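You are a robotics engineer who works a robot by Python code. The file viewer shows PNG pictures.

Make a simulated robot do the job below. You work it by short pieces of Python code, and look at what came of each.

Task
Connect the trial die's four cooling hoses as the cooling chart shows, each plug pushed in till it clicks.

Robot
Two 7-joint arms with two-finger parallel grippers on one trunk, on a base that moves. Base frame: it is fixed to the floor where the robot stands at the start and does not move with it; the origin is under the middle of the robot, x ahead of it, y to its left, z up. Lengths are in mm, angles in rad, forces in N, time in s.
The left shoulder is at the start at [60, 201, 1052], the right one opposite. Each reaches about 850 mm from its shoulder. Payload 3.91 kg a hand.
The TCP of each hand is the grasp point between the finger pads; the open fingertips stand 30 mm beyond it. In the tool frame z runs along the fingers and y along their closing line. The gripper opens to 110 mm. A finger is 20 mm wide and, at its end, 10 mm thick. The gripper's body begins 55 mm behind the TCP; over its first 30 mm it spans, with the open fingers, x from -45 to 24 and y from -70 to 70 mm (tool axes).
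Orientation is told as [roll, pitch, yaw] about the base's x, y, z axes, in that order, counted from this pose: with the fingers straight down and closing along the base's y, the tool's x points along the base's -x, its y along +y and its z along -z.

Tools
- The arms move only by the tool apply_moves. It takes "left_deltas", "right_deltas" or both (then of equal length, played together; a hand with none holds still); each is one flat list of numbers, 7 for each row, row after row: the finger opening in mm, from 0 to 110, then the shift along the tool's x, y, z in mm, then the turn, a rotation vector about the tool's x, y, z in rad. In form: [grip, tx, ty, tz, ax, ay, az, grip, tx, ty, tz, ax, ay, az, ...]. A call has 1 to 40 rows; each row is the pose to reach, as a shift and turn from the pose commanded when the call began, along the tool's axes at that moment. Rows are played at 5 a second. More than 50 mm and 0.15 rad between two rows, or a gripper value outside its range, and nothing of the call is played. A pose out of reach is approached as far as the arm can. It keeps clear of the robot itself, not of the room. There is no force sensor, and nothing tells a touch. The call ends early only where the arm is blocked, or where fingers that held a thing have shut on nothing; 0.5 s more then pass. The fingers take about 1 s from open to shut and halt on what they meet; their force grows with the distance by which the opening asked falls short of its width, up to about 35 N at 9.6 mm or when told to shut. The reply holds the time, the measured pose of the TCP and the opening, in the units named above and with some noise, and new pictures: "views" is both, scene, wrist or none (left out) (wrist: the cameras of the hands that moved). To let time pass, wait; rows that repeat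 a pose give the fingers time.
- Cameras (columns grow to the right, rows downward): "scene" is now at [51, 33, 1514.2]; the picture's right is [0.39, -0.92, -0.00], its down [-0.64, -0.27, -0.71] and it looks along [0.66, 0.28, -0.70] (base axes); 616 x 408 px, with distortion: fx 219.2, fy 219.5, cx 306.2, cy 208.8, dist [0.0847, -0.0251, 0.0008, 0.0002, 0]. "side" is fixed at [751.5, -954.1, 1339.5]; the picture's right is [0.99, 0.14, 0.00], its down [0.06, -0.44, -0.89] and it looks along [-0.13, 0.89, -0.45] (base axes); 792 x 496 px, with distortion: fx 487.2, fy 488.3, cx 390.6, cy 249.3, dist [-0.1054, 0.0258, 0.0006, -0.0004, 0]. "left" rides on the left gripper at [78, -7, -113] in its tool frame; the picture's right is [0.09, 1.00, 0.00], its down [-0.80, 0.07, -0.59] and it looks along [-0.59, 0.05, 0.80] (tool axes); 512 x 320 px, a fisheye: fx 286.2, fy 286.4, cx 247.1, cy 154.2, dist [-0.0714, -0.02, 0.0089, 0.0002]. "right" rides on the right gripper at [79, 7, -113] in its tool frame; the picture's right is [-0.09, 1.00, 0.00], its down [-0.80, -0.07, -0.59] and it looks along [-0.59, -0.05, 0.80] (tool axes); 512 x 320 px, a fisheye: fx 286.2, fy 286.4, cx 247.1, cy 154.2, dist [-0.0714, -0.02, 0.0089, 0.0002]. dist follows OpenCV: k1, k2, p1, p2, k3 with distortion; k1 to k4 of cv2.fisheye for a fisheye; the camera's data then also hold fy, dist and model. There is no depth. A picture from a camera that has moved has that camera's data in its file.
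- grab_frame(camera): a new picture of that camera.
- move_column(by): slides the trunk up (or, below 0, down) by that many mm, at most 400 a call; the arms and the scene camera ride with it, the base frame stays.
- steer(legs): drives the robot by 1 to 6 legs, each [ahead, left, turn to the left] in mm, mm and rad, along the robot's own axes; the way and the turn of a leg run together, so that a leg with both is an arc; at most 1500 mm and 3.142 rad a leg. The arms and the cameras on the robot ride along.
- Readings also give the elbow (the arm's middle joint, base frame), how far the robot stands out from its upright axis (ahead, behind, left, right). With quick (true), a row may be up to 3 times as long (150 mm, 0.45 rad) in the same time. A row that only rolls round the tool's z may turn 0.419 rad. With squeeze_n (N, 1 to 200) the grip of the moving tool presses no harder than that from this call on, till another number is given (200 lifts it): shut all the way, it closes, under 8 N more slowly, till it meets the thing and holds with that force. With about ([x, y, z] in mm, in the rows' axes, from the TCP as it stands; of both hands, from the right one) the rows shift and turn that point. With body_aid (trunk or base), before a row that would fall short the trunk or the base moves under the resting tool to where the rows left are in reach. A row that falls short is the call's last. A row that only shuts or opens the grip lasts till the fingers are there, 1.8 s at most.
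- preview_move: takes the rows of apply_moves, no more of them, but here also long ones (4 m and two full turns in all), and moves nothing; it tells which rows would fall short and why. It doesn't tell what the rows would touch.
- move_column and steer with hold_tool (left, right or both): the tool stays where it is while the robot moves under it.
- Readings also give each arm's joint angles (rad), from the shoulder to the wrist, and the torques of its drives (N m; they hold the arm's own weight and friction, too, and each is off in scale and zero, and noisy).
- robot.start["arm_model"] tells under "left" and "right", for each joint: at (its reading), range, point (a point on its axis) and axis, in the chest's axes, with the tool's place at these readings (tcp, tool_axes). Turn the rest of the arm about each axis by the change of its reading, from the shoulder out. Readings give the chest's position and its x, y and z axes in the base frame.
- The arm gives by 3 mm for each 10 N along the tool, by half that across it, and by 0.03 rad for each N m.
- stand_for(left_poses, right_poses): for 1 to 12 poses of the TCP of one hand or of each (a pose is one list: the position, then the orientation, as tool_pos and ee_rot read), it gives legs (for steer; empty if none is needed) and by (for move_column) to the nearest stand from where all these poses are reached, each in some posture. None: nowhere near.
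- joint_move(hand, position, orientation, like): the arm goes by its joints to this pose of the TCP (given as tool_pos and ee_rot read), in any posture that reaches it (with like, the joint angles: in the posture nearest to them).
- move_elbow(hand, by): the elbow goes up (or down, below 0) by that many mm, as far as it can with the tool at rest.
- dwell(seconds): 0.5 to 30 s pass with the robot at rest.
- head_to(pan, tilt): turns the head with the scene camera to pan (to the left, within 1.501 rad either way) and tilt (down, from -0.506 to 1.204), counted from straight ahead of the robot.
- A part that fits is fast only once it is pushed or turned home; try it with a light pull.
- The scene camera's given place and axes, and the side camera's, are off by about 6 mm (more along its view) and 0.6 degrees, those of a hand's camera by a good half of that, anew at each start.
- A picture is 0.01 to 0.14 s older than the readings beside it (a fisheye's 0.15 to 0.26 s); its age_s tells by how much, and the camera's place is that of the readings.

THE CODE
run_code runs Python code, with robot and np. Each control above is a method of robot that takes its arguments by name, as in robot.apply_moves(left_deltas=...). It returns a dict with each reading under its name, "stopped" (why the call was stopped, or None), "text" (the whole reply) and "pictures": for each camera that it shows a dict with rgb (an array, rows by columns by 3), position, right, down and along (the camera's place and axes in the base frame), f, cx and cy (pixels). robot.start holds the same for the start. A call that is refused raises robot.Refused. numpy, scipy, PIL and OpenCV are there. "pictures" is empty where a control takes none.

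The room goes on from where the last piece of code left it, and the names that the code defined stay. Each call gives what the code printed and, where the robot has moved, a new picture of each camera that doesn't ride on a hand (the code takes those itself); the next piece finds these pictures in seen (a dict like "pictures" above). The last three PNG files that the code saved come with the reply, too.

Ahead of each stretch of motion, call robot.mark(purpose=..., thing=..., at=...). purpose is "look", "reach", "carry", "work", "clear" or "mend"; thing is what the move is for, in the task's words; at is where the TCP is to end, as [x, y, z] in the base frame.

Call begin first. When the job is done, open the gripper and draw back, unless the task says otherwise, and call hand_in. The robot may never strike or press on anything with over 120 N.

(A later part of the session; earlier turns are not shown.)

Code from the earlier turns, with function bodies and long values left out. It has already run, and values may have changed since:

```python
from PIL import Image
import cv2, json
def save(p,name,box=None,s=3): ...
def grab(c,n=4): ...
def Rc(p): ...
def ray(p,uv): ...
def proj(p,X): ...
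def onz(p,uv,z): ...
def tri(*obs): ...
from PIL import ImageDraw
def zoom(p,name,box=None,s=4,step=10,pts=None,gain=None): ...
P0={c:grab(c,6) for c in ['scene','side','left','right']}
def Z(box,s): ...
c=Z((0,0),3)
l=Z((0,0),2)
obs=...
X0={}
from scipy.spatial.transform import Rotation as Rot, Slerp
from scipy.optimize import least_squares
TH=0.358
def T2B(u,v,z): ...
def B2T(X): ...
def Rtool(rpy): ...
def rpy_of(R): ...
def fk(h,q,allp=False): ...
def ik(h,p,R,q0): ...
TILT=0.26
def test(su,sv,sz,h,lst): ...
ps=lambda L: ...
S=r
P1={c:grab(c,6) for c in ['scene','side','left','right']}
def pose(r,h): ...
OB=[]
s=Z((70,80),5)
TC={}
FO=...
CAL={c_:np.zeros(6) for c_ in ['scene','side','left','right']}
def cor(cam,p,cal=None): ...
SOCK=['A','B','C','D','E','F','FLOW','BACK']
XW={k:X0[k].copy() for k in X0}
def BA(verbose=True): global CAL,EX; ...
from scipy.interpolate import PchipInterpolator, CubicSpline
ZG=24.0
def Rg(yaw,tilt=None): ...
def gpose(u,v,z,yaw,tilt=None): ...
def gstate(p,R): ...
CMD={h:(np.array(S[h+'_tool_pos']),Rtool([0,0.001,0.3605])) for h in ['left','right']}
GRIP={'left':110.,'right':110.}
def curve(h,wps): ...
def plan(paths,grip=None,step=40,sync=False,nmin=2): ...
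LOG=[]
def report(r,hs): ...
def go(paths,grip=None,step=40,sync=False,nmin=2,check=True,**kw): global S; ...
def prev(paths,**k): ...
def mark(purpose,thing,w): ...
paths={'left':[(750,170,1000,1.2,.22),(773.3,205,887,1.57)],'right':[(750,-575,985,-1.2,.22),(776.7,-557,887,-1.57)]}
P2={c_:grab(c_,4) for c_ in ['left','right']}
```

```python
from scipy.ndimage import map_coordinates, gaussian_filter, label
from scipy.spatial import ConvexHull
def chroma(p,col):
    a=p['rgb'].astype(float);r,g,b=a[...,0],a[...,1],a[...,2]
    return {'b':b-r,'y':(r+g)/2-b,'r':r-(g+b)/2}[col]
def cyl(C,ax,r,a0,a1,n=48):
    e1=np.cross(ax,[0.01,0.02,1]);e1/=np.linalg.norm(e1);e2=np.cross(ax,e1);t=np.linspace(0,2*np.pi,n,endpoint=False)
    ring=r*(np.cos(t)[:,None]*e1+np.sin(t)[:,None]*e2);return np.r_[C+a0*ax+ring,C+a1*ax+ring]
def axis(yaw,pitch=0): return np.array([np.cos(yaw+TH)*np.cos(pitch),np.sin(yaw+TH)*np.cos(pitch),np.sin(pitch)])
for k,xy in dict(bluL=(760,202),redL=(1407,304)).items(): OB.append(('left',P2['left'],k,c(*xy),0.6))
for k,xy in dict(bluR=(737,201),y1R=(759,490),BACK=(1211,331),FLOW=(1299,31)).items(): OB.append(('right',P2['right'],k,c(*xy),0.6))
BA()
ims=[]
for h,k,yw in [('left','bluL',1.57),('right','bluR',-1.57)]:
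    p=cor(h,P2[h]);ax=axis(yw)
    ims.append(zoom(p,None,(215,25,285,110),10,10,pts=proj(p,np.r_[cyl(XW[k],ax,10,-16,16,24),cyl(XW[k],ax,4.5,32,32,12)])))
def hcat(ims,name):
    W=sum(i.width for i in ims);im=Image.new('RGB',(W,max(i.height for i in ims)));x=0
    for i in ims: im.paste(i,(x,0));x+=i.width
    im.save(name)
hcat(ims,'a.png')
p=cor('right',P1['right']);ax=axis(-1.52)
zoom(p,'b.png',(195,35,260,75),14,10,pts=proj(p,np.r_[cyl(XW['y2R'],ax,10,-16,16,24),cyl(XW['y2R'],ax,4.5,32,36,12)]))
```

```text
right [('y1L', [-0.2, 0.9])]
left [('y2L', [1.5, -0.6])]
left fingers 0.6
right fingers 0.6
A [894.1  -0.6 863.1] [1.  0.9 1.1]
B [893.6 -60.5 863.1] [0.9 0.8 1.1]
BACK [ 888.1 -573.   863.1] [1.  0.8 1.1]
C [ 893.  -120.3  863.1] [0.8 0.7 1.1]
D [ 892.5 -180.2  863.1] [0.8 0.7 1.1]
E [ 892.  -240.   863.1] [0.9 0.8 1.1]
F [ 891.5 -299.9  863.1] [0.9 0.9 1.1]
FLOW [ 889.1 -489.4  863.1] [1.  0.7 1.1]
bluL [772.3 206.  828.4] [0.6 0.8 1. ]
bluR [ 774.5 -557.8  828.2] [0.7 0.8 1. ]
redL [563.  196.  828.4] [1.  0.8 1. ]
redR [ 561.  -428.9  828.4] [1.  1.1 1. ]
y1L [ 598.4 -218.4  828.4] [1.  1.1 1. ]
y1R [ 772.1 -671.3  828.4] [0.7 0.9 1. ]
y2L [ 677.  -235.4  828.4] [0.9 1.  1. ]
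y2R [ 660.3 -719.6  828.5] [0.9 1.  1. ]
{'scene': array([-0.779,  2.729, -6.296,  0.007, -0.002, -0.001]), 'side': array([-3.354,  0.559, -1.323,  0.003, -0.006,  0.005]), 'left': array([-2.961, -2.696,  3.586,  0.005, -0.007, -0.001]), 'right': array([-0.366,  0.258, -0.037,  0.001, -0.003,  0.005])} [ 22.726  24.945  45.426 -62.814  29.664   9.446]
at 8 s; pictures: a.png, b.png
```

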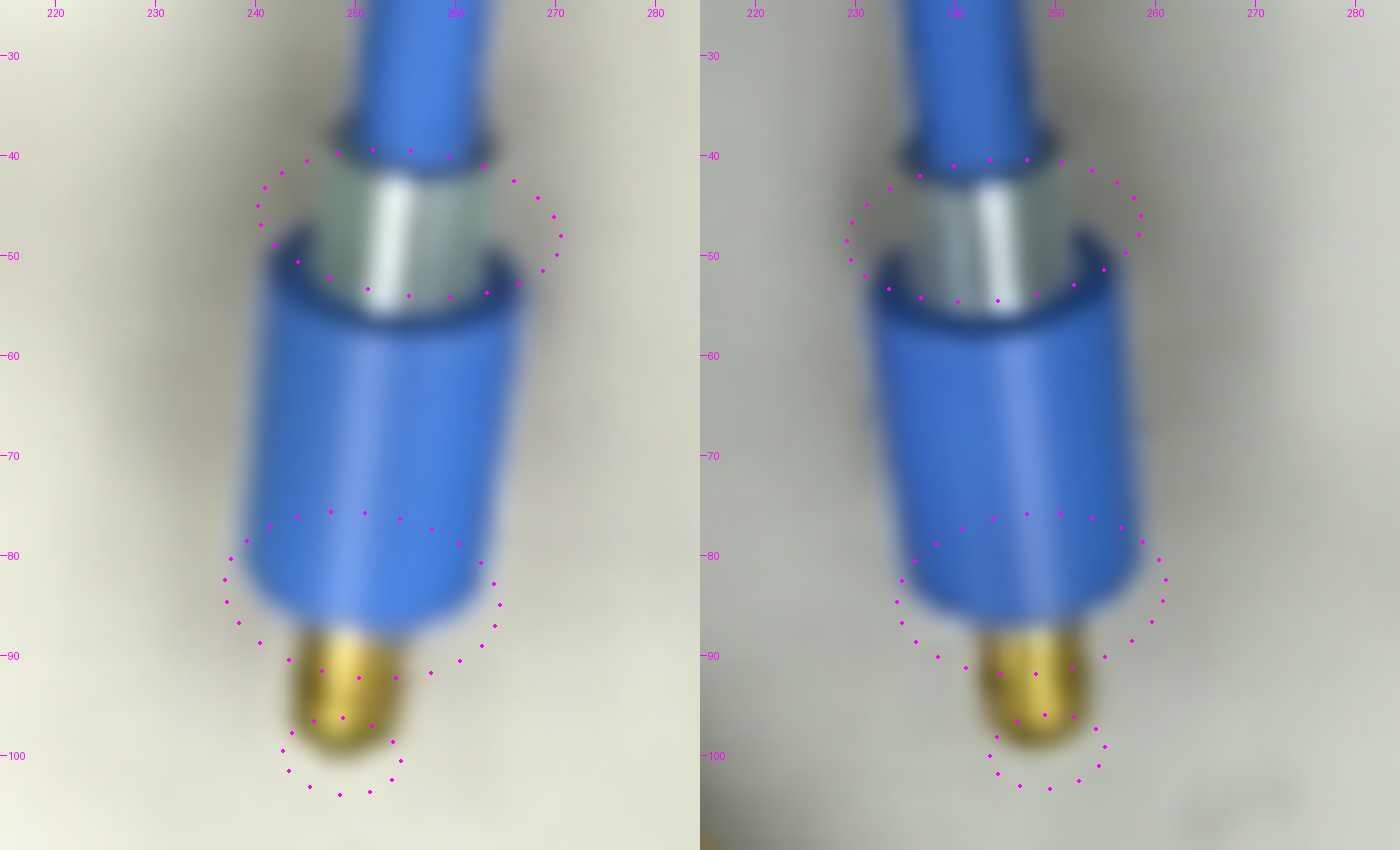

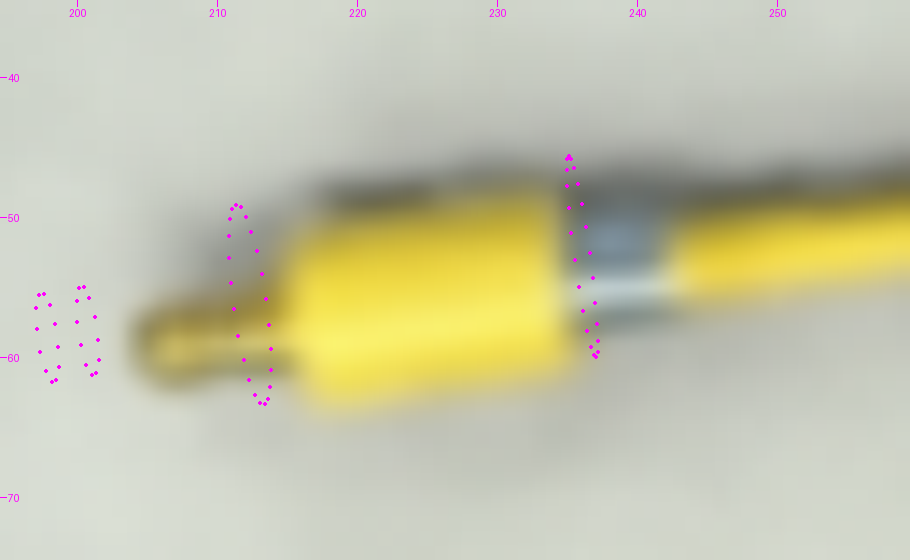

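```python
RS,HL=8.5,13.0
def camat(h,pic,pR):
    t=cor(h,TC[h]);p,R=pR
    return dict(pic,position=p+R@t['position'],right=R@t['right'],down=R@t['down'],along=R@t['along'])
def toolfromcam(h,pic):
    R=Rc(pic).T@Rc(TC[h]);U,_,Vt=np.linalg.svd(R);R=U@Vt;return pic['position']-R@TC[h]['position'],R
def edge(ch,uv,nrm,w=4):
    t=np.linspace(-w,w,8*w+1);v=map_coordinates(ch,[uv[1]+t*nrm[1],uv[0]+t*nrm[0]],order=3,mode='nearest')
    g=np.maximum(-np.gradient(v),0);i=np.argmax(g);ww=np.maximum(g-0.6*g[i],0)*(np.abs(t-t[i])<2)
    return uv+nrm*(ww@t/max(ww.sum(),1e-9)),g[i]
def outline(p,C,ax,r,hl):
    v=p['position']-C;up=v-ax*(v@ax);D=np.linalg.norm(up);up/=D;sd=np.cross(ax,up);al=np.arcsin(r/D)
    X=[];N=[]
    for sg in (-1,1):
        n=sg*sd*np.cos(al)+up*np.sin(al)
        for a_ in np.linspace(-hl+3,hl-3,7): X.append(C+a_*ax+r*n);N.append(n)
    for t in np.linspace(-.9,.9,7):
        n=sd*np.sin(t)+up*np.cos(t);X.append(C+hl*ax+r*n);N.append(ax+.5*n)
    return np.array(X),np.array(N)
def fitplug(p,col,u,v,z,yaw,free_r=False):
    ch=chroma(p,col);x=np.array([u,v,yaw,RS])
    for it,w in enumerate([8,5,3,3]):
        X,N=outline(p,T2B(x[0],x[1],z),axis(x[2]),x[3],HL);U=proj(p,X);n=proj(p,X+.1*N)-U;n/=np.linalg.norm(n,axis=1)[:,None]
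        E=np.array([edge(ch,a_,b_,w)[0] for a_,b_ in zip(U,n)])
        f=lambda x:np.r_[((proj(p,outline(p,T2B(x[0],x[1],z),axis(x[2]),x[3],HL)[0])-E)*n).sum(1),(x[3]-RS)*.5]
        r=least_squares(f,x,loss='soft_l1',f_scale=.5);x=r.x
    C=T2B(x[0],x[1],z);uv=proj(p,C)
    im=zoom(p,None,(uv[0]-50,uv[1]-50,uv[0]+50,uv[1]+50),6,10,pts=proj(p,cyl(C,axis(x[2]),x[3],-HL,HL,24)))
    return x,np.abs(r.fun).mean(),im
ims=[];FIT={}
for h,k,yw in [('left','bluL',1.57),('right','bluR',-1.57)]:
    print(h,gstate(*toolfromcam(h,P2[h])))
    x,e,im=fitplug(camat(h,P2[h],CMD[h]),'b',*B2T(XW[k]),yw);print(x,e);ims.append(im);FIT[h]=x
hcat(ims,'a.png')
```

```text
left [773.591 205.43  885.711   1.569   0.263]
[772.343 206.484   1.578   8.639] 0.12443882614854686
right [ 774.51  -555.93   886.317   -1.569    0.264]
[ 776.419 -558.887   -1.566    8.664] 0.10915981259517965
at 8 s; pictures: a.png
```

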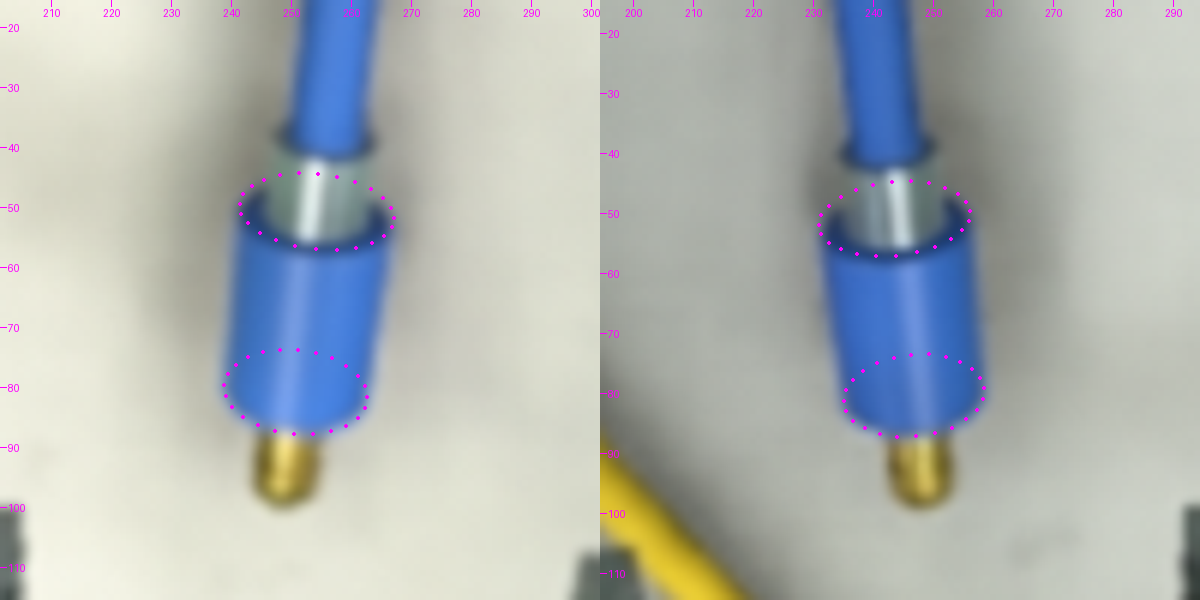

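```python
TILT=0.15;BACKOFF=2.5
def gpt(x,z): return (x[0]-BACKOFF*np.cos(x[2]),x[1]-BACKOFF*np.sin(x[2]),z,x[2])
paths={h:[gpt(FIT[h],830.0)] for h in FIT}
mark('reach','blue cooling hose plugs',paths['left'][-1])
go(paths,grip={'left':34,'right':34},step=18)
P3={c_:grab(c_,4) for c_ in ['left','right','side']}
ims=[]
for h,k,yw in [('left','bluL',1.57),('right','bluR',-1.57)]:
    print(h,gstate(*toolfromcam(h,P3[h])))
    for P_ in (P2,P3):
        x,e,im=fitplug(cor(h,P_[h]),'b',*B2T(XW[k]),yw);print(x,e)
    ims.append(im)
hcat(ims,'a.png')
zoom(P3['side'],'b.png',(500,300,590,370),10,10)
```

```text
rows 4
t 9.2 stopped None
left meas [773.178 204.743 829.666   1.578   0.149] roll 0.005 cmd [772.361 203.984 830.      1.578   0.15 ] gap 33.8 
  q [0.208, 0.73, -0.314, 1.484, -0.358, 0.773, 1.388] tq [-5.59, -17.58, 1.3, -3.14, -0.12, -0.16, -0.03]
right meas [ 776.024 -557.11   829.384   -1.567    0.154] roll -0.003 cmd [ 776.407 -556.387  830.      -1.566    0.15 ] gap 34.5 
  q [0.239, 0.717, 0.087, 1.644, -0.773, 0.848, 1.937] tq [-4.92, -14.61, 2.36, -3.74, -0.18, 0.0, 0.04]
chest [346.4, -124.4, 1051.9]
left [772.731 201.869 829.335   1.578   0.153]
[772.607 206.143   1.578   8.576] 0.12283693931587622
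[772.23  200.107   1.573   8.45 ] 0.20708155334669182
right [ 775.333 -557.234  830.061   -1.565    0.156]
[ 774.062 -557.588   -1.566    8.63 ] 0.10752876324766776
[ 775.022 -554.324   -1.568    8.516] 0.16710762448878025
at 9 s; pictures: scene, side, a.png, b.png
```

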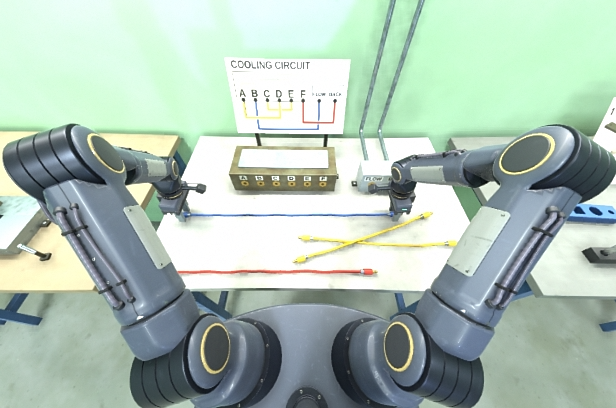

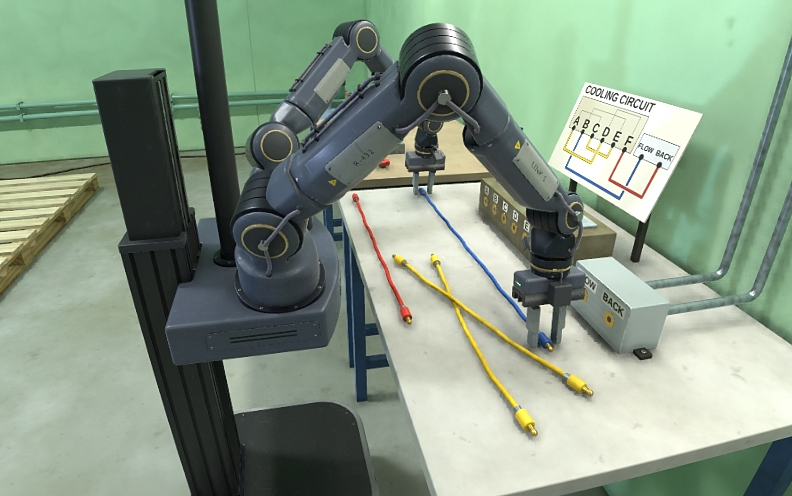

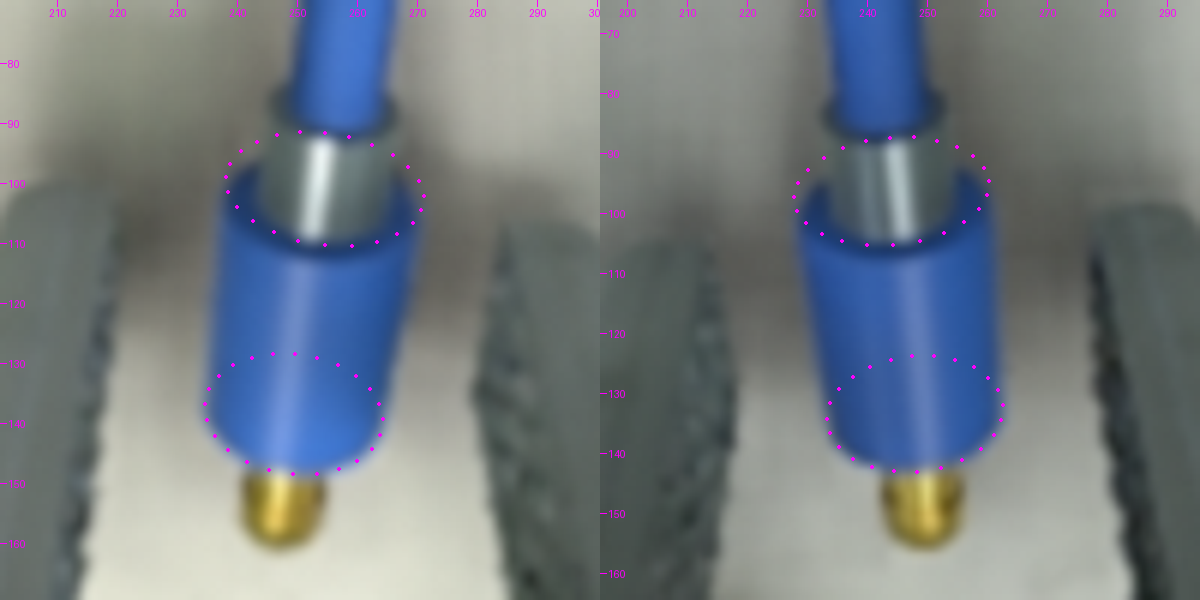

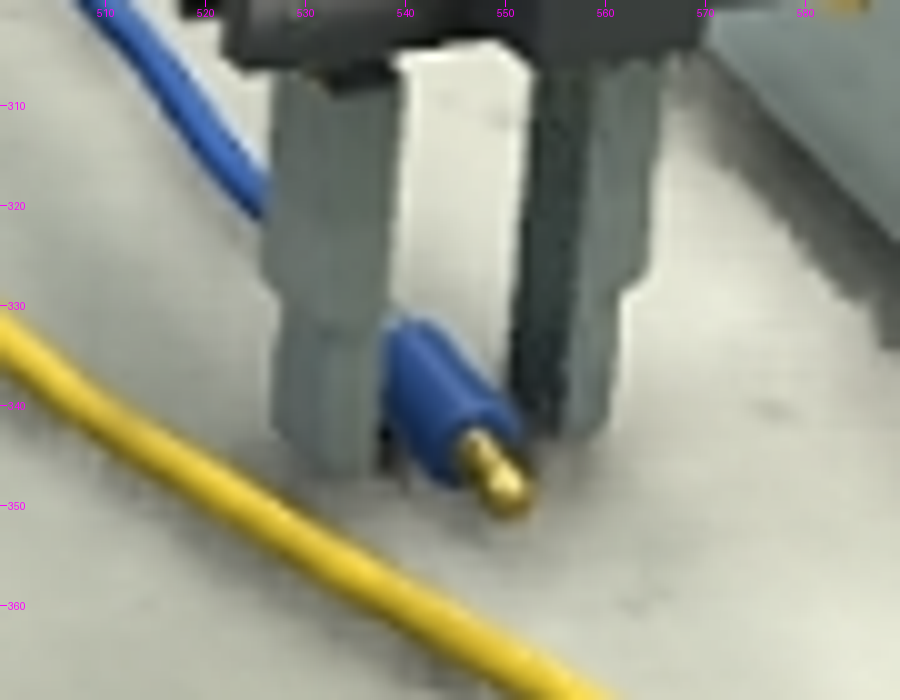

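```python
import time
for h,k,yw in [('left','bluL',1.57),('right','bluR',-1.57)]:
    for i in range(3):
        r=robot.grab_frame(camera=h);q=r['pictures'][h]
        x,e,im=fitplug(camat(h,q,CMD[h]),'b',*B2T(XW[k]),yw)
        print(h,r['taken'],q['age_s'],gstate(*toolfromcam(h,q)),x,e)
print(r['text'])
P3={c_:grab(c_,4) for c_ in ['left','right','side']}
for h in ['left','right']:
    p=cor(h,P3[h]);pp,R=toolfromcam(h,P3[h])
    zoom(p,h+'.png',(0,0,512,230),3,20,pts=proj(p,np.array([XW[k] for k in ['bluL','bluR','redL','y1R','BACK','FLOW']]+[pp+R@[x,y,30] for x in(-10,10) for y in (-17,17)])))
p=cor('side',P3['side'])
zoom(p,'b.png',(500,300,590,370),10,10,pts=proj(p,np.r_[[pp+R@[x,y,30] for x in(-10,10) for y in (-17,17)],cyl(XW['bluR'],axis(-1.57),8.5,-13,13,16)]))
```

```text
left  0.185 [772.731 201.869 829.335   1.578   0.153] [771.797 202.802   1.575   8.501] 0.198912125627789
left  0.185 [772.731 201.869 829.335   1.578   0.153] [771.797 202.777   1.573   8.512] 0.18934842886573353
left  0.185 [772.731 201.869 829.335   1.578   0.153] [771.799 202.796   1.573   8.514] 0.19563321598009017
right  0.225 [ 775.333 -557.234  830.061   -1.565    0.156] [ 776.102 -553.409   -1.569    8.513] 0.15040680971116227
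right  0.225 [ 775.333 -557.234  830.061   -1.565    0.156] [ 776.108 -553.441   -1.566    8.504] 0.17300657419071452
right  0.225 [ 775.333 -557.234  830.061   -1.565    0.156] [ 776.102 -553.406   -1.569    8.508] 0.1828518099561797
taken
at 9 s; pictures: left.png, right.png, b.png
```

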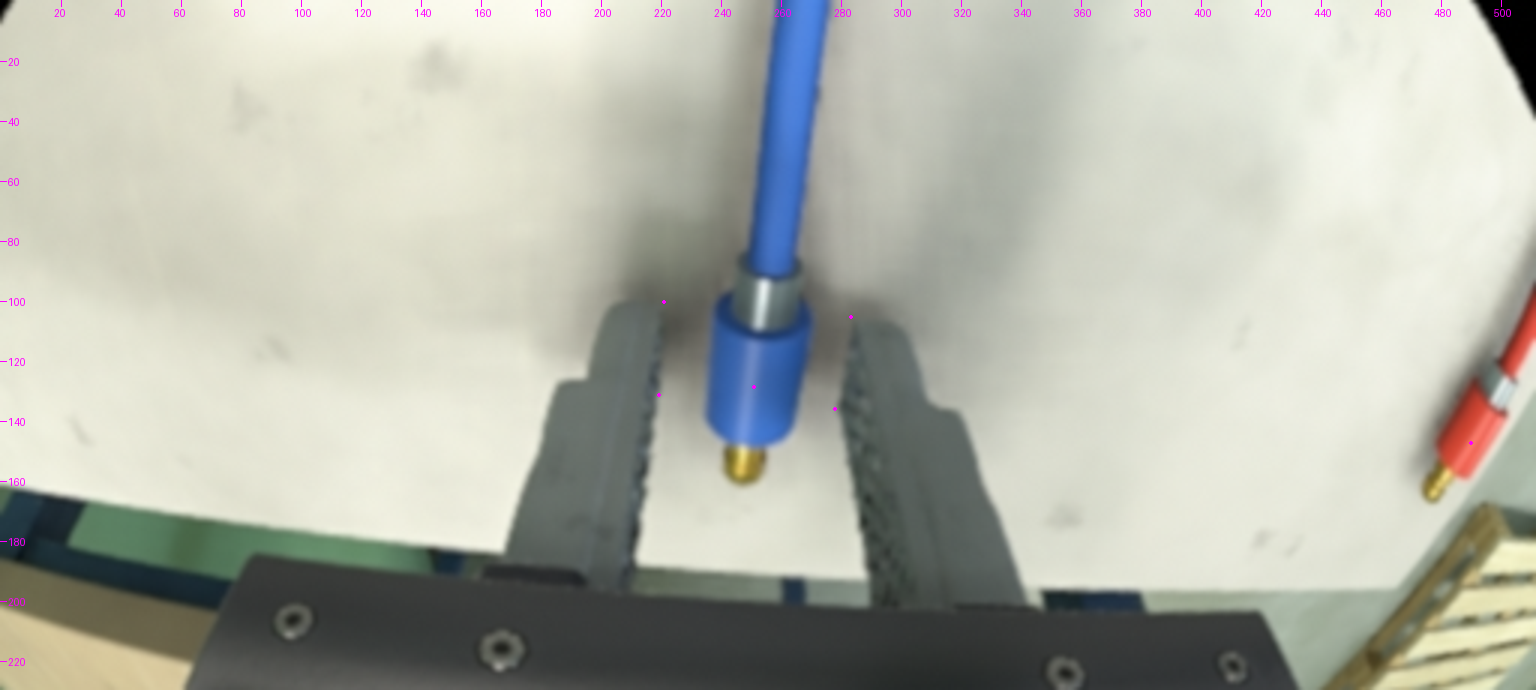

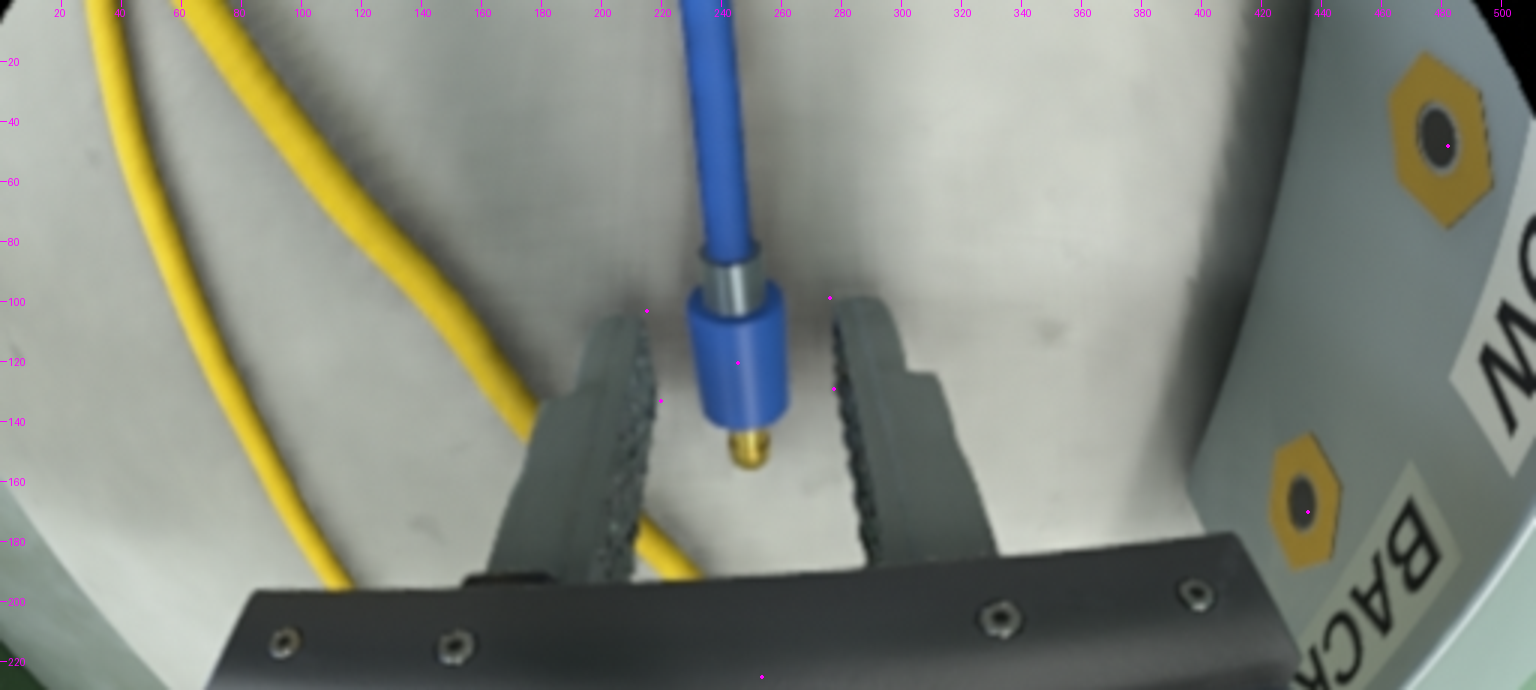

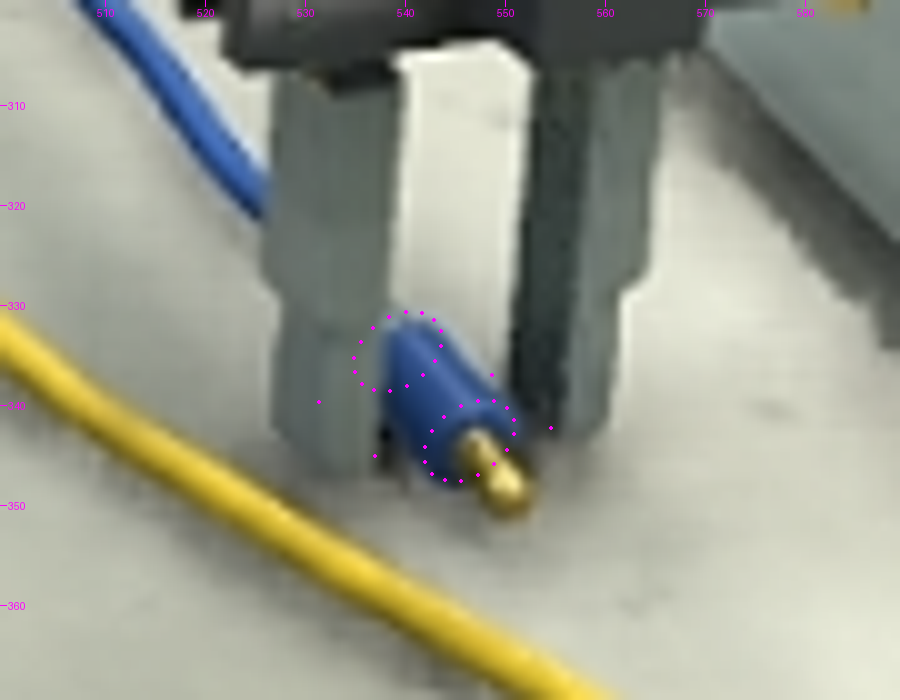

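```python
S=robot.dwell(seconds=0.5);report(S,['left','right'])
P3={c_:grab(c_,4) for c_ in ['left','right','side']}
for h,k,yw in [('left','bluL',1.57),('right','bluR',-1.57)]:
    q=P3[h];x,e,im=fitplug(camat(h,q,CMD[h]),'b',*B2T(XW[k]),yw)
    print(h,q['age_s'],gstate(*toolfromcam(h,q)),x,e)
```

```text
t 9.7 stopped None
left meas [773.132 204.778 829.966   1.578   0.149] roll 0.003 cmd [772.361 203.984 830.      1.578   0.15 ] gap 33.8 
  q [0.208, 0.73, -0.314, 1.485, -0.358, 0.773, 1.388] tq [-5.89, -17.42, 0.92, -3.46, -0.23, -0.07, 0.01]
right meas [ 775.579 -557.157  829.284   -1.567    0.154] roll -0.003 cmd [ 776.407 -556.387  830.      -1.566    0.15 ] gap 34.5 
  q [0.239, 0.717, 0.087, 1.646, -0.773, 0.848, 1.939] tq [-4.89, -15.6, 2.58, -3.69, -0.11, 0.09, 0.0]
chest [346.3, -124.4, 1051.9]
left 0.195 [772.552 201.992 829.643   1.578   0.153] [772.202 204.009   1.571   8.626] 0.22446189366392091
right 0.201 [ 775.031 -557.282  829.908   -1.565    0.156] [ 775.914 -556.668   -1.565    8.696] 0.1756766141690156
at 10 s; pictures: scene, side
```

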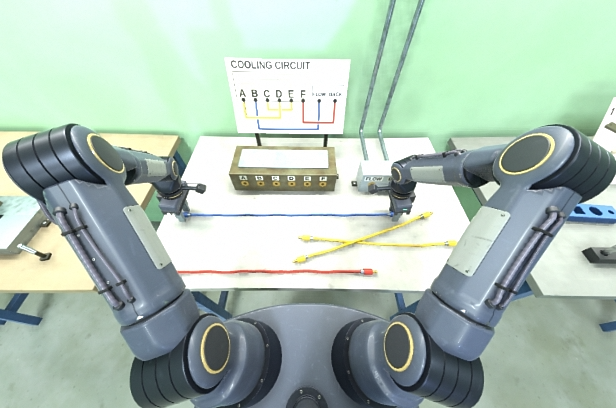

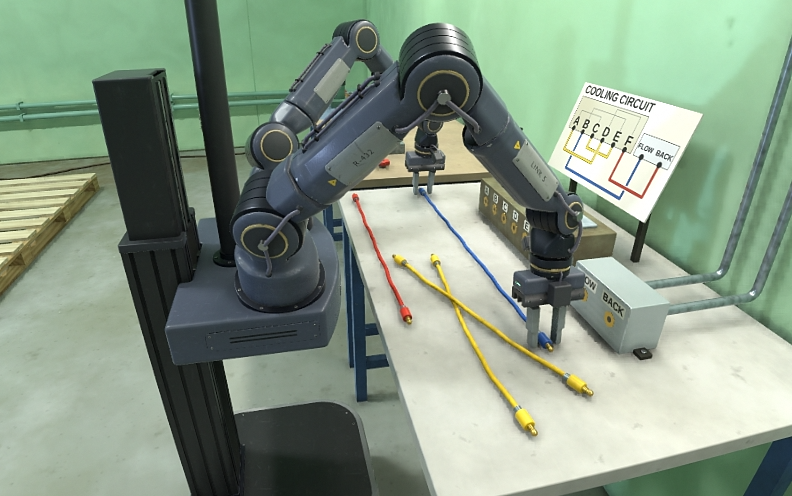

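```python
import inspect
NYAW=-0.009
def sock_uv(p,X,show=False):
    # centre of the dark bore disc, by rectifying the socket face
    ax=axis(NYAW);e1=np.array([-ax[1],ax[0],0]);e2=np.array([0,0,1.]);g=np.arange(-20,20.01,.25);A,B=np.meshgrid(-g,-g)
    U=proj(p,(X+A[...,None]*e1+B[...,None]*e2).reshape(-1,3))
    im=np.stack([map_coordinates(p['rgb'][...,i].astype(float),[U[:,1],U[:,0]],order=3,mode='nearest').reshape(A.shape) for i in range(3)],-1)
    v=im[...,0]*.6+im[...,1]*.4;rr=np.hypot(A,B)[40:-40,40:-40];k=(rr>5)*(rr<9)*1.;k=k/k.sum()-(rr<4.2)/(rr<4.2).sum()
    sc=cv2.filter2D(v,-1,k);sc[np.hypot(A,B)>8]=-1e9;i,j=np.unravel_index(np.argmax(sc),sc.shape);a_,b_=A[i,j],B[i,j]
    for it in range(3):
        d=np.hypot(A-a_,B-b_);hi=np.median(v[(d>6)&(d<9)]);lo=np.median(v[d<2.5]);w=np.clip((hi-v)/(hi-lo)-.3,0,.4)*(d<7);a_,b_=(w*A).sum()/w.sum(),(w*B).sum()/w.sum()
    I=Image.fromarray(np.clip(im,0,255).astype(np.uint8)).resize((322,322),Image.BICUBIC);D=ImageDraw.Draw(I);x_,y_=161-a_*8,161-b_*8;D.ellipse([x_-36,y_-36,x_+36,y_+36],outline=(255,0,255))
    return proj(p,X+a_*e1+b_*e2),(a_,b_),I
def fused(h,pic,r=None,cmd=None):
    r=S if r is None else r
    L=[toolfromcam(h,pic),pose(r,h),CMD[h] if cmd is None else cmd]
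    p=np.mean([x[0] for x in L],0);R=Rot.from_matrix([x[1] for x in L]).mean().as_matrix();t=TC[h]
    return dict(pic,position=p+R@t['position'],right=R@t['right'],down=R@t['down'],along=R@t['along'],tool=(p,R))
OB=[o for o in OB if o[1] is not P2['left'] and o[1] is not P2['right']]
F3={h:fused(h,P3[h]) for h in ['left','right']};ims=[]
for h,k,col,yw in [('left','bluL','b',1.57),('right','bluR','b',-1.57)]:
    p=cor(h,F3[h]);x,e,im=fitplug(p,col,*B2T(XW[k]),yw);print(x,e);OB.append((h,F3[h],k,proj(p,T2B(x[0],x[1],XW[k][2])),.5));ims.append(im)
for k in ['FLOW','BACK']:
    uv,d,I=sock_uv(cor('right',F3['right']),XW[k]);print(k,uv,d);OB.append(('right',F3['right'],k,uv,.5));ims.append(I)
hcat(ims,'a.png')
BA()
zoom(P3['left'],'b.png',(440,100,512,190),8,10,pts=[proj(cor('left',F3['left']),XW['redL'])])
```

```text
[772.531 203.496   1.571   8.617] 0.2230873234647259
[ 775.191 -557.008   -1.566    8.678] 0.17237186813409058
FLOW [482.468  48.879] (np.float64(-0.04616694135219557), np.float64(0.4782761397377898))
BACK [435.537 171.632] (np.float64(-0.18004519073535466), np.float64(0.4890648045731631))
right [('y1L', [-0.3, 0.9])]
left [('y2L', [1.6, -0.5])]
left fingers 0.3
right fingers 0.7
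A [894.3  -1.6 862.6] [1.  0.9 1.1]
B [893.8 -61.4 862.6] [0.9 0.8 1. ]
BACK [ 888.6 -573.6  862.7] [1.1 0.8 1. ]
C [ 893.3 -121.2  862.6] [0.9 0.7 1. ]
D [ 892.8 -181.1  862.6] [0.9 0.7 1. ]
E [ 892.3 -240.9  862.6] [0.9 0.8 1. ]
F [ 891.8 -300.7  862.6] [1.  0.9 1.1]
FLOW [ 889.8 -489.6  862.7] [1.  0.6 1. ]
bluL [772.6 204.5 827.5] [0.6 0.9 1.1]
bluR [ 775.3 -557.7  827.2] [0.6 0.8 1.1]
redL [563.5 193.9 827.4] [1.  1.2 1.1]
redR [ 561.5 -429.7  827.5] [1.  1.1 1.1]
y1L [ 599.  -219.2  827.5] [1.  1.1 1.1]
y1R [ 772.9 -671.6  827.5] [1.  0.9 1.1]
y2L [ 677.5 -236.2  827.6] [0.9 1.  1.1]
y2R [ 661.1 -719.9  827.6] [1.  1.  1.1]
{'scene': array([ 0.139,  4.275, -4.22 ,  0.005, -0.002, -0.   ]), 'side': array([-3.603,  1.343, -1.127,  0.004, -0.007,  0.007]), 'left': array([-2.776, -2.93 ,  4.154,  0.006, -0.005, -0.002]), 'right': array([-0.286, -0.005,  0.519,  0.002, -0.002,  0.005])} [ 22.745  24.854  45.264 -62.43   29.851   9.42 ]
at 10 s; pictures: a.png, b.png
```

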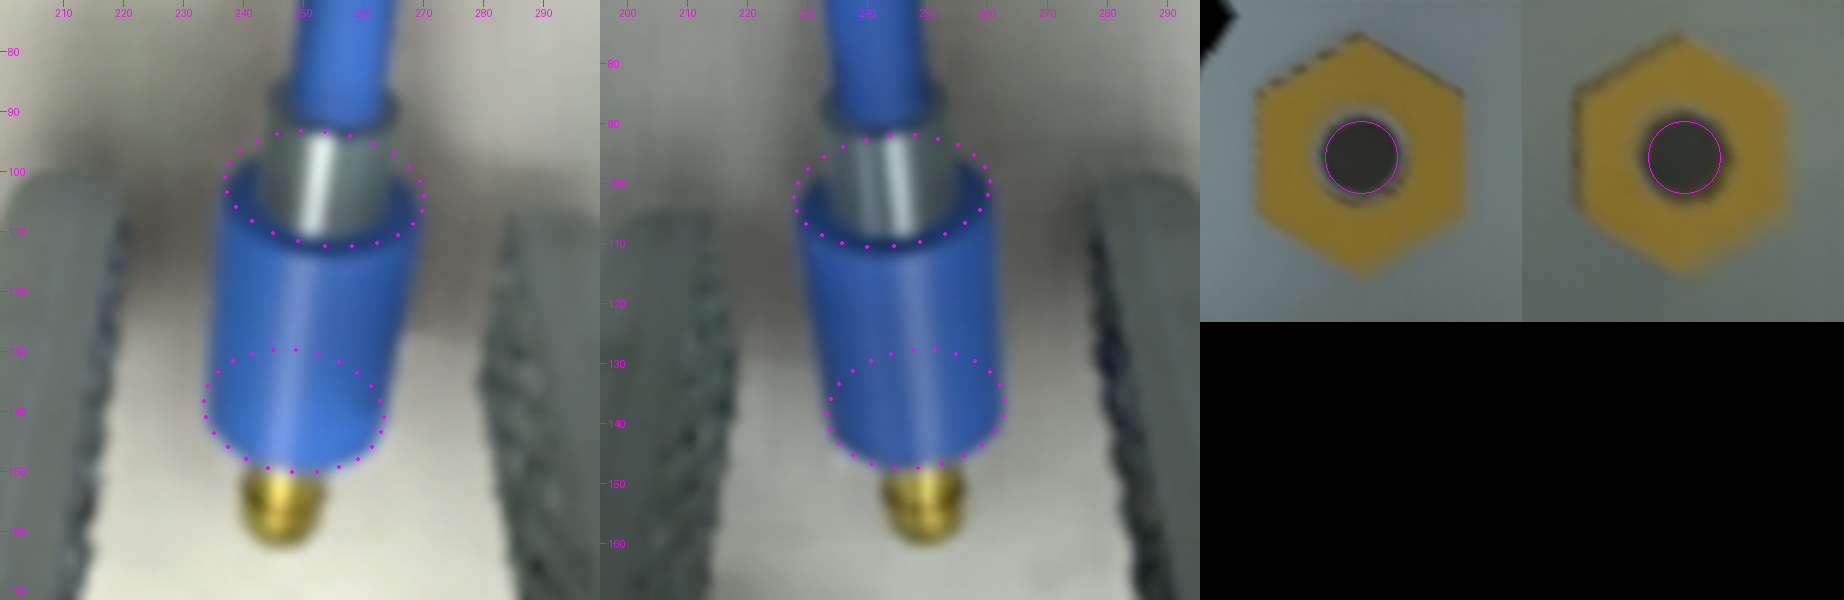

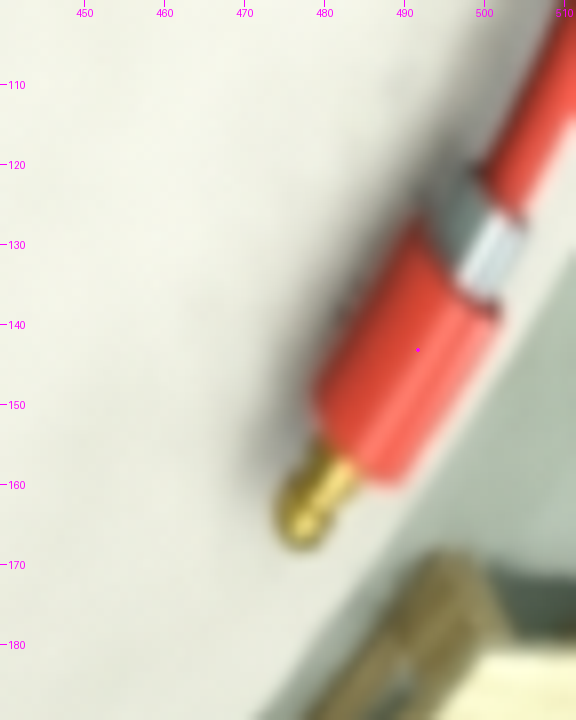

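```python
def grip(gs,**kw):
    global S
    S=robot.apply_moves(**{h+'_deltas':[float(g),0,0,0,0,0,0] for h,g in gs.items()},**kw)
    GRIP.update(gs);report(S,gs)
def look(hs,extra=('side',),wait=True):
    global S
    if wait: S=robot.dwell(seconds=0.5);report(S,hs)
    P={h:fused(h,grab(h,4)) for h in hs}
    for c_ in extra: P[c_]=grab(c_,4)
    return P
paths={'left':[(772.4,202.2,828.4,1.574)],'right':[(776.2,-554.9,828.5,-1.566)]}
mark('reach','blue cooling hose plugs',paths['left'][-1])
go(paths,grip={'left':26,'right':26},nmin=1)
grip({'left':0,'right':0})
P4=look(['left','right'],wait=False)
ims=[];HELD={}
for h,k,yw in [('left','bluL',1.57),('right','bluR',-1.57)]:
    x,e,im=fitplug(cor(h,P4[h]),'b',*B2T(XW[k]),yw);p,R=P4[h]['tool']
    HELD[h]=(R.T@(T2B(x[0],x[1],XW[k][2])-p),R.T@axis(x[2]));print(h,x,e,gstate(p,R),HELD[h]);ims.append(im)
hcat(ims,'a.png')
zoom(P4['side'],'b.png',(500,300,590,370),10,10)
```

```text
rows 1
t 10.5 stopped None
left meas [771.038 201.593 828.866   1.578   0.149] roll 0.005 cmd [772.4   202.2   828.4     1.574   0.15 ] gap 26.1 
  q [0.206, 0.73, -0.316, 1.491, -0.36, 0.77, 1.391] tq [-5.75, -17.31, 0.98, -3.55, -0.18, -0.06, 0.0]
right meas [ 775.942 -556.759  828.684   -1.567    0.154] roll -0.003 cmd [ 776.2   -554.9    828.5     -1.566    0.15 ] gap 26.5 
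  q [0.236, 0.719, 0.086, 1.648, -0.775, 0.846, 1.943] tq [-4.88, -15.01, 2.59, -3.94, -0.1, 0.04, -0.06]
chest [346.3, -124.4, 1051.9]
t 11.3 stopped None
left meas [771.938 202.858 829.266   1.578   0.149] roll 0.005 cmd [772.4   202.2   828.4     1.574   0.15 ] gap 16.5 
  q [0.206, 0.731, -0.314, 1.485, -0.358, 0.773, 1.391] tq [-5.94, -17.27, 1.0, -3.09, -0.18, -0.07, 0.01]
right meas [ 775.859 -556.63   828.884   -1.567    0.154] roll -0.004 cmd [ 776.2   -554.9    828.5     -1.566    0.15 ] gap 16.5 
  q [0.236, 0.719, 0.086, 1.646, -0.773, 0.848, 1.943] tq [-4.92, -15.08, 2.68, -3.96, -0.08, 0.02, 0.0]
chest [346.3, -124.4, 1051.9]
left [772.343 204.529   1.609   8.146] 0.4007630520214352 [772.658 202.625 828.929   1.577   0.15 ] (array([-1.671,  0.296, 25.695]), array([-0.988,  0.032,  0.15 ]))
right [ 775.363 -558.056   -1.575    8.464] 0.22565277866583316 [ 775.649 -555.755  828.784   -1.566    0.153] (array([-2.026, -0.291, 25.946]), array([-0.988, -0.009,  0.153]))
at 11 s; pictures: scene, side, a.png, b.png
```

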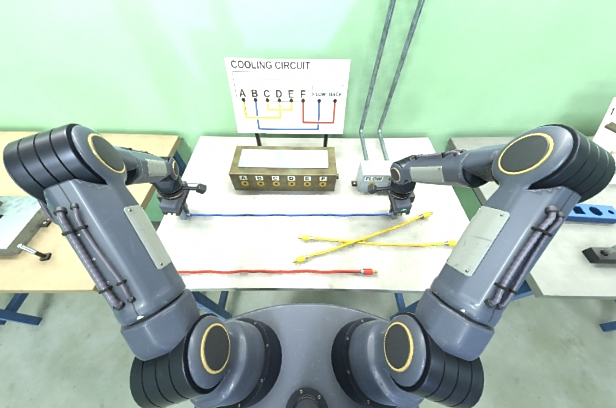

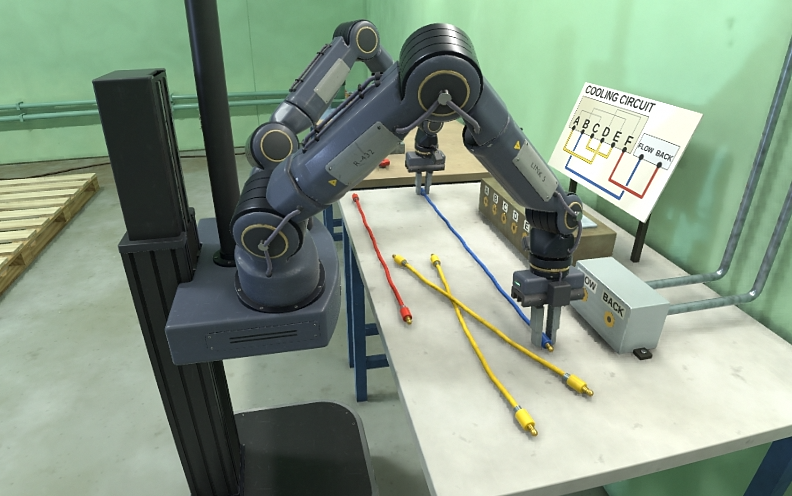

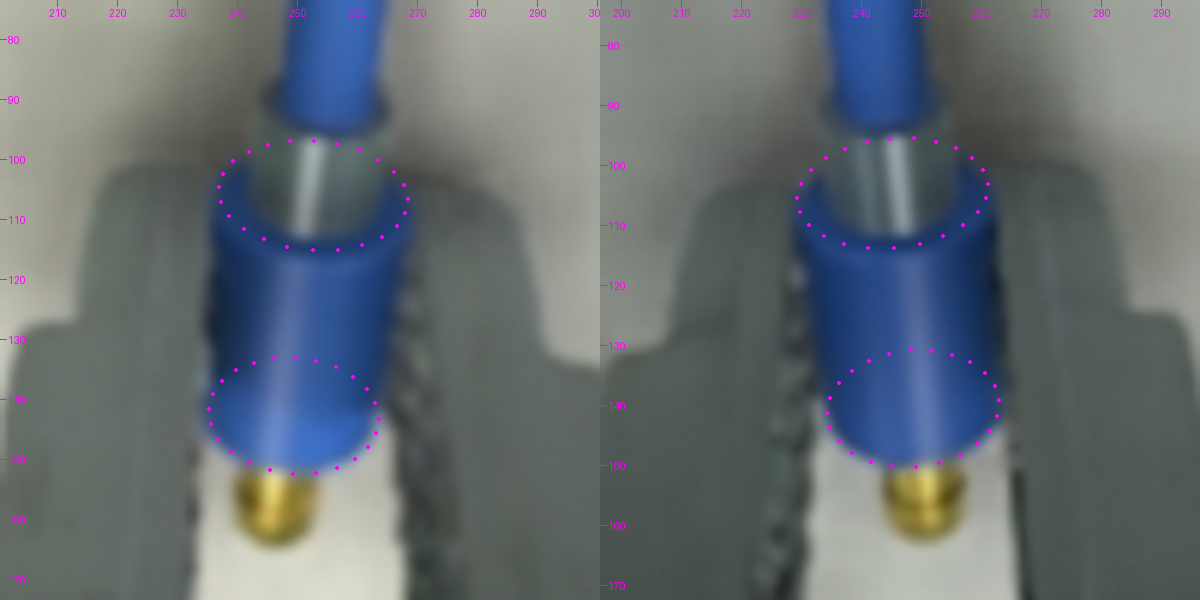

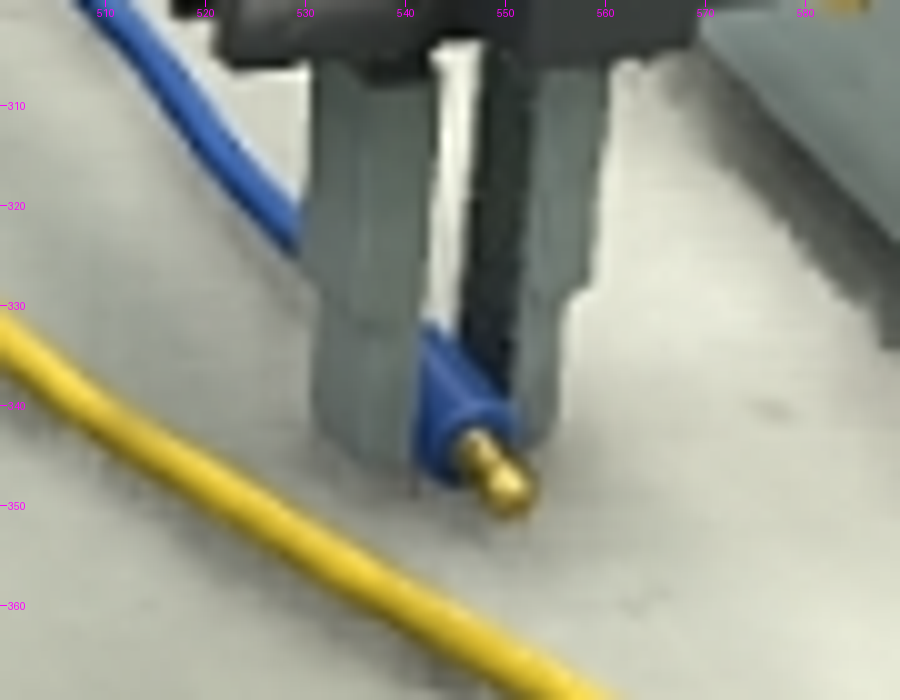

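```python
ZT=818.8
def rodsim(pathL,pathR,L,Lg,mu=.7,n=None,steps=40,X=None):
    # pathL/R: arrays of (u,v,z,yaw); flexible length L between points 24 mm behind the sleeves' centres
    n=n or int(L/22);h=L/n;EI=Lg**3
    def ends(w):
        d=np.array([np.cos(w[3]),np.sin(w[3]),0]);return w[:3]-d*(22-h),w[:3]-d*22
    FL=PchipInterpolator(np.linspace(0,1,len(pathL)),np.array(pathL));FR=PchipInterpolator(np.linspace(0,1,len(pathR)),np.array(pathR))
    N=n+3
    if X is None: X=np.linspace(ends(FL(0))[0],ends(FR(0))[0],N);X[2:-2,2]=ZT+4
    D=np.diff(np.eye(N),2,axis=0);KB=EI/h**3*D.T@D;KB3=np.kron(KB,np.eye(3));ks=2000.;kf=200.;fr=slice(6,3*N-6);nf=np.full(N,h);out=[]
    for s_ in np.linspace(0,1,steps+1):
        Xp=X.copy();X[0],X[1]=ends(FL(s_));X[-1],X[-2]=ends(FR(s_))
        def E(X):
            l=np.linalg.norm(np.diff(X,axis=0),axis=1)
            return .5*np.sum(X*(KB@X))+.5*ks*np.sum((l-h)**2)+h*X[:,2].sum()+.5*kf*np.sum(np.minimum(X[:,2]-ZT-4,0)**2)+mu*np.sum(nf*np.sqrt(((X-Xp)[:,:2]**2).sum(1)+.01))
        for it in range(60):
            e=np.diff(X,axis=0);l=np.linalg.norm(e,axis=1);t=e/l[:,None];g=KB@X;f=ks*(l-h)[:,None]*t;g[1:]+=f;g[:-1]-=f;H=KB3.copy()
            pen=np.minimum(X[:,2]-ZT-4,0);g[:,2]+=h+kf*pen;d=(X-Xp)[:,:2];m=mu*nf/np.sqrt((d**2).sum(1)+.01);g[:,:2]+=m[:,None]*d
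            H[np.diag_indices(3*N)]+=np.c_[m,m,kf*(pen<0)].ravel()+.05
            for i in range(N-1):
                tt=np.outer(t[i],t[i]);B=ks*(tt+max(1-h/l[i],0)*(np.eye(3)-tt));j=3*i
                H[j:j+3,j:j+3]+=B;H[j+3:j+6,j+3:j+6]+=B;H[j:j+3,j+3:j+6]-=B;H[j+3:j+6,j:j+3]-=B
            dx=np.zeros(3*N);dx[fr]=-np.linalg.solve(H[fr,fr],g.ravel()[fr]);dx=dx.reshape(-1,3);a_=1;E0=E(X)
            while a_>1e-3 and E(X+a_*dx)>E0: a_/=2
            X=X+a_*dx
            if np.abs(dx).max()<.02: break
        nf=.5*nf+.5*(-kf*np.minimum(X[:,2]-ZT-4,0));out.append((X.copy(),(ks*(l-h))[2:-2].max()))
    return out
def plot(res,things):
    im=Image.new('RGB',(600,260),'white');d=ImageDraw.Draw(im);m=lambda p:((260-p[1])*.58,(920-p[0])*.58)
    d.line([m((893,45)),m((891,-345))],fill='black',width=3);d.line([m((890,-450)),m((889,-612))],fill='black',width=3);d.line([m((520,260)),m((520,-800))],fill='gray')
    for a_,b_,col in things: d.line([m(B2T(XW[a_])),m(B2T(XW[b_]))],fill=col,width=5)
    for i in range(0,len(res),8): d.line([m(p) for p in res[i][0]],fill=(170,170,255))
    d.line([m(p) for p in res[-1][0]],fill='blue',width=4);return im
def vcat(ims,name,cols=3):
    w,h=ims[0].size;im=Image.new('RGB',(w*cols,h*((len(ims)+cols-1)//cols)))
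    for i,q in enumerate(ims): im.paste(q,(w*(i%cols),h*(i//cols)))
    im.save(name)
pR=[(776,-555,829,-1.57),(780,-548,850,-1.4),(795,-530,865,-.9),(820,-505,868,-.4),(845,-490,864,0)]
cands=[[(772,202,829,1.57),(770,160,870,1.35),(780,80,880,.9),(810,-10,875,.4),(848,-61,864,0)],
[(772,202,829,1.57),(730,150,900,1.5),(690,50,920,1.0),(750,-40,900,.3),(848,-61,864,0)],
[(772,202,829,1.57),(740,170,870,1.2),(760,110,870,.3),(810,20,868,-.3),(848,-61,864,0)]]
t0=time.time();ims=[]
for pL in cands:
    for Lg in (40,70,120):
        res=rodsim(pL,pR,715,Lg);ims.append(plot(res,[('y1L','y1R','orange'),('y2L','y2R','orange'),('redL','redR','red')]));print(Lg,res[-1][0][:,2].max().round(),max(r[1] for r in res).round())
vcat(ims,'a.png');print(time.time()-t0)
```

```text
40 864.0 76.0
70 864.0 59.0
120 871.0 -26.0
40 864.0 76.0
70 864.0 72.0
120 882.0 40.0
40 864.0 88.0
70 864.0 66.0
120 864.0 -74.0
7.491298198699951
at 11 s; pictures: a.png
```

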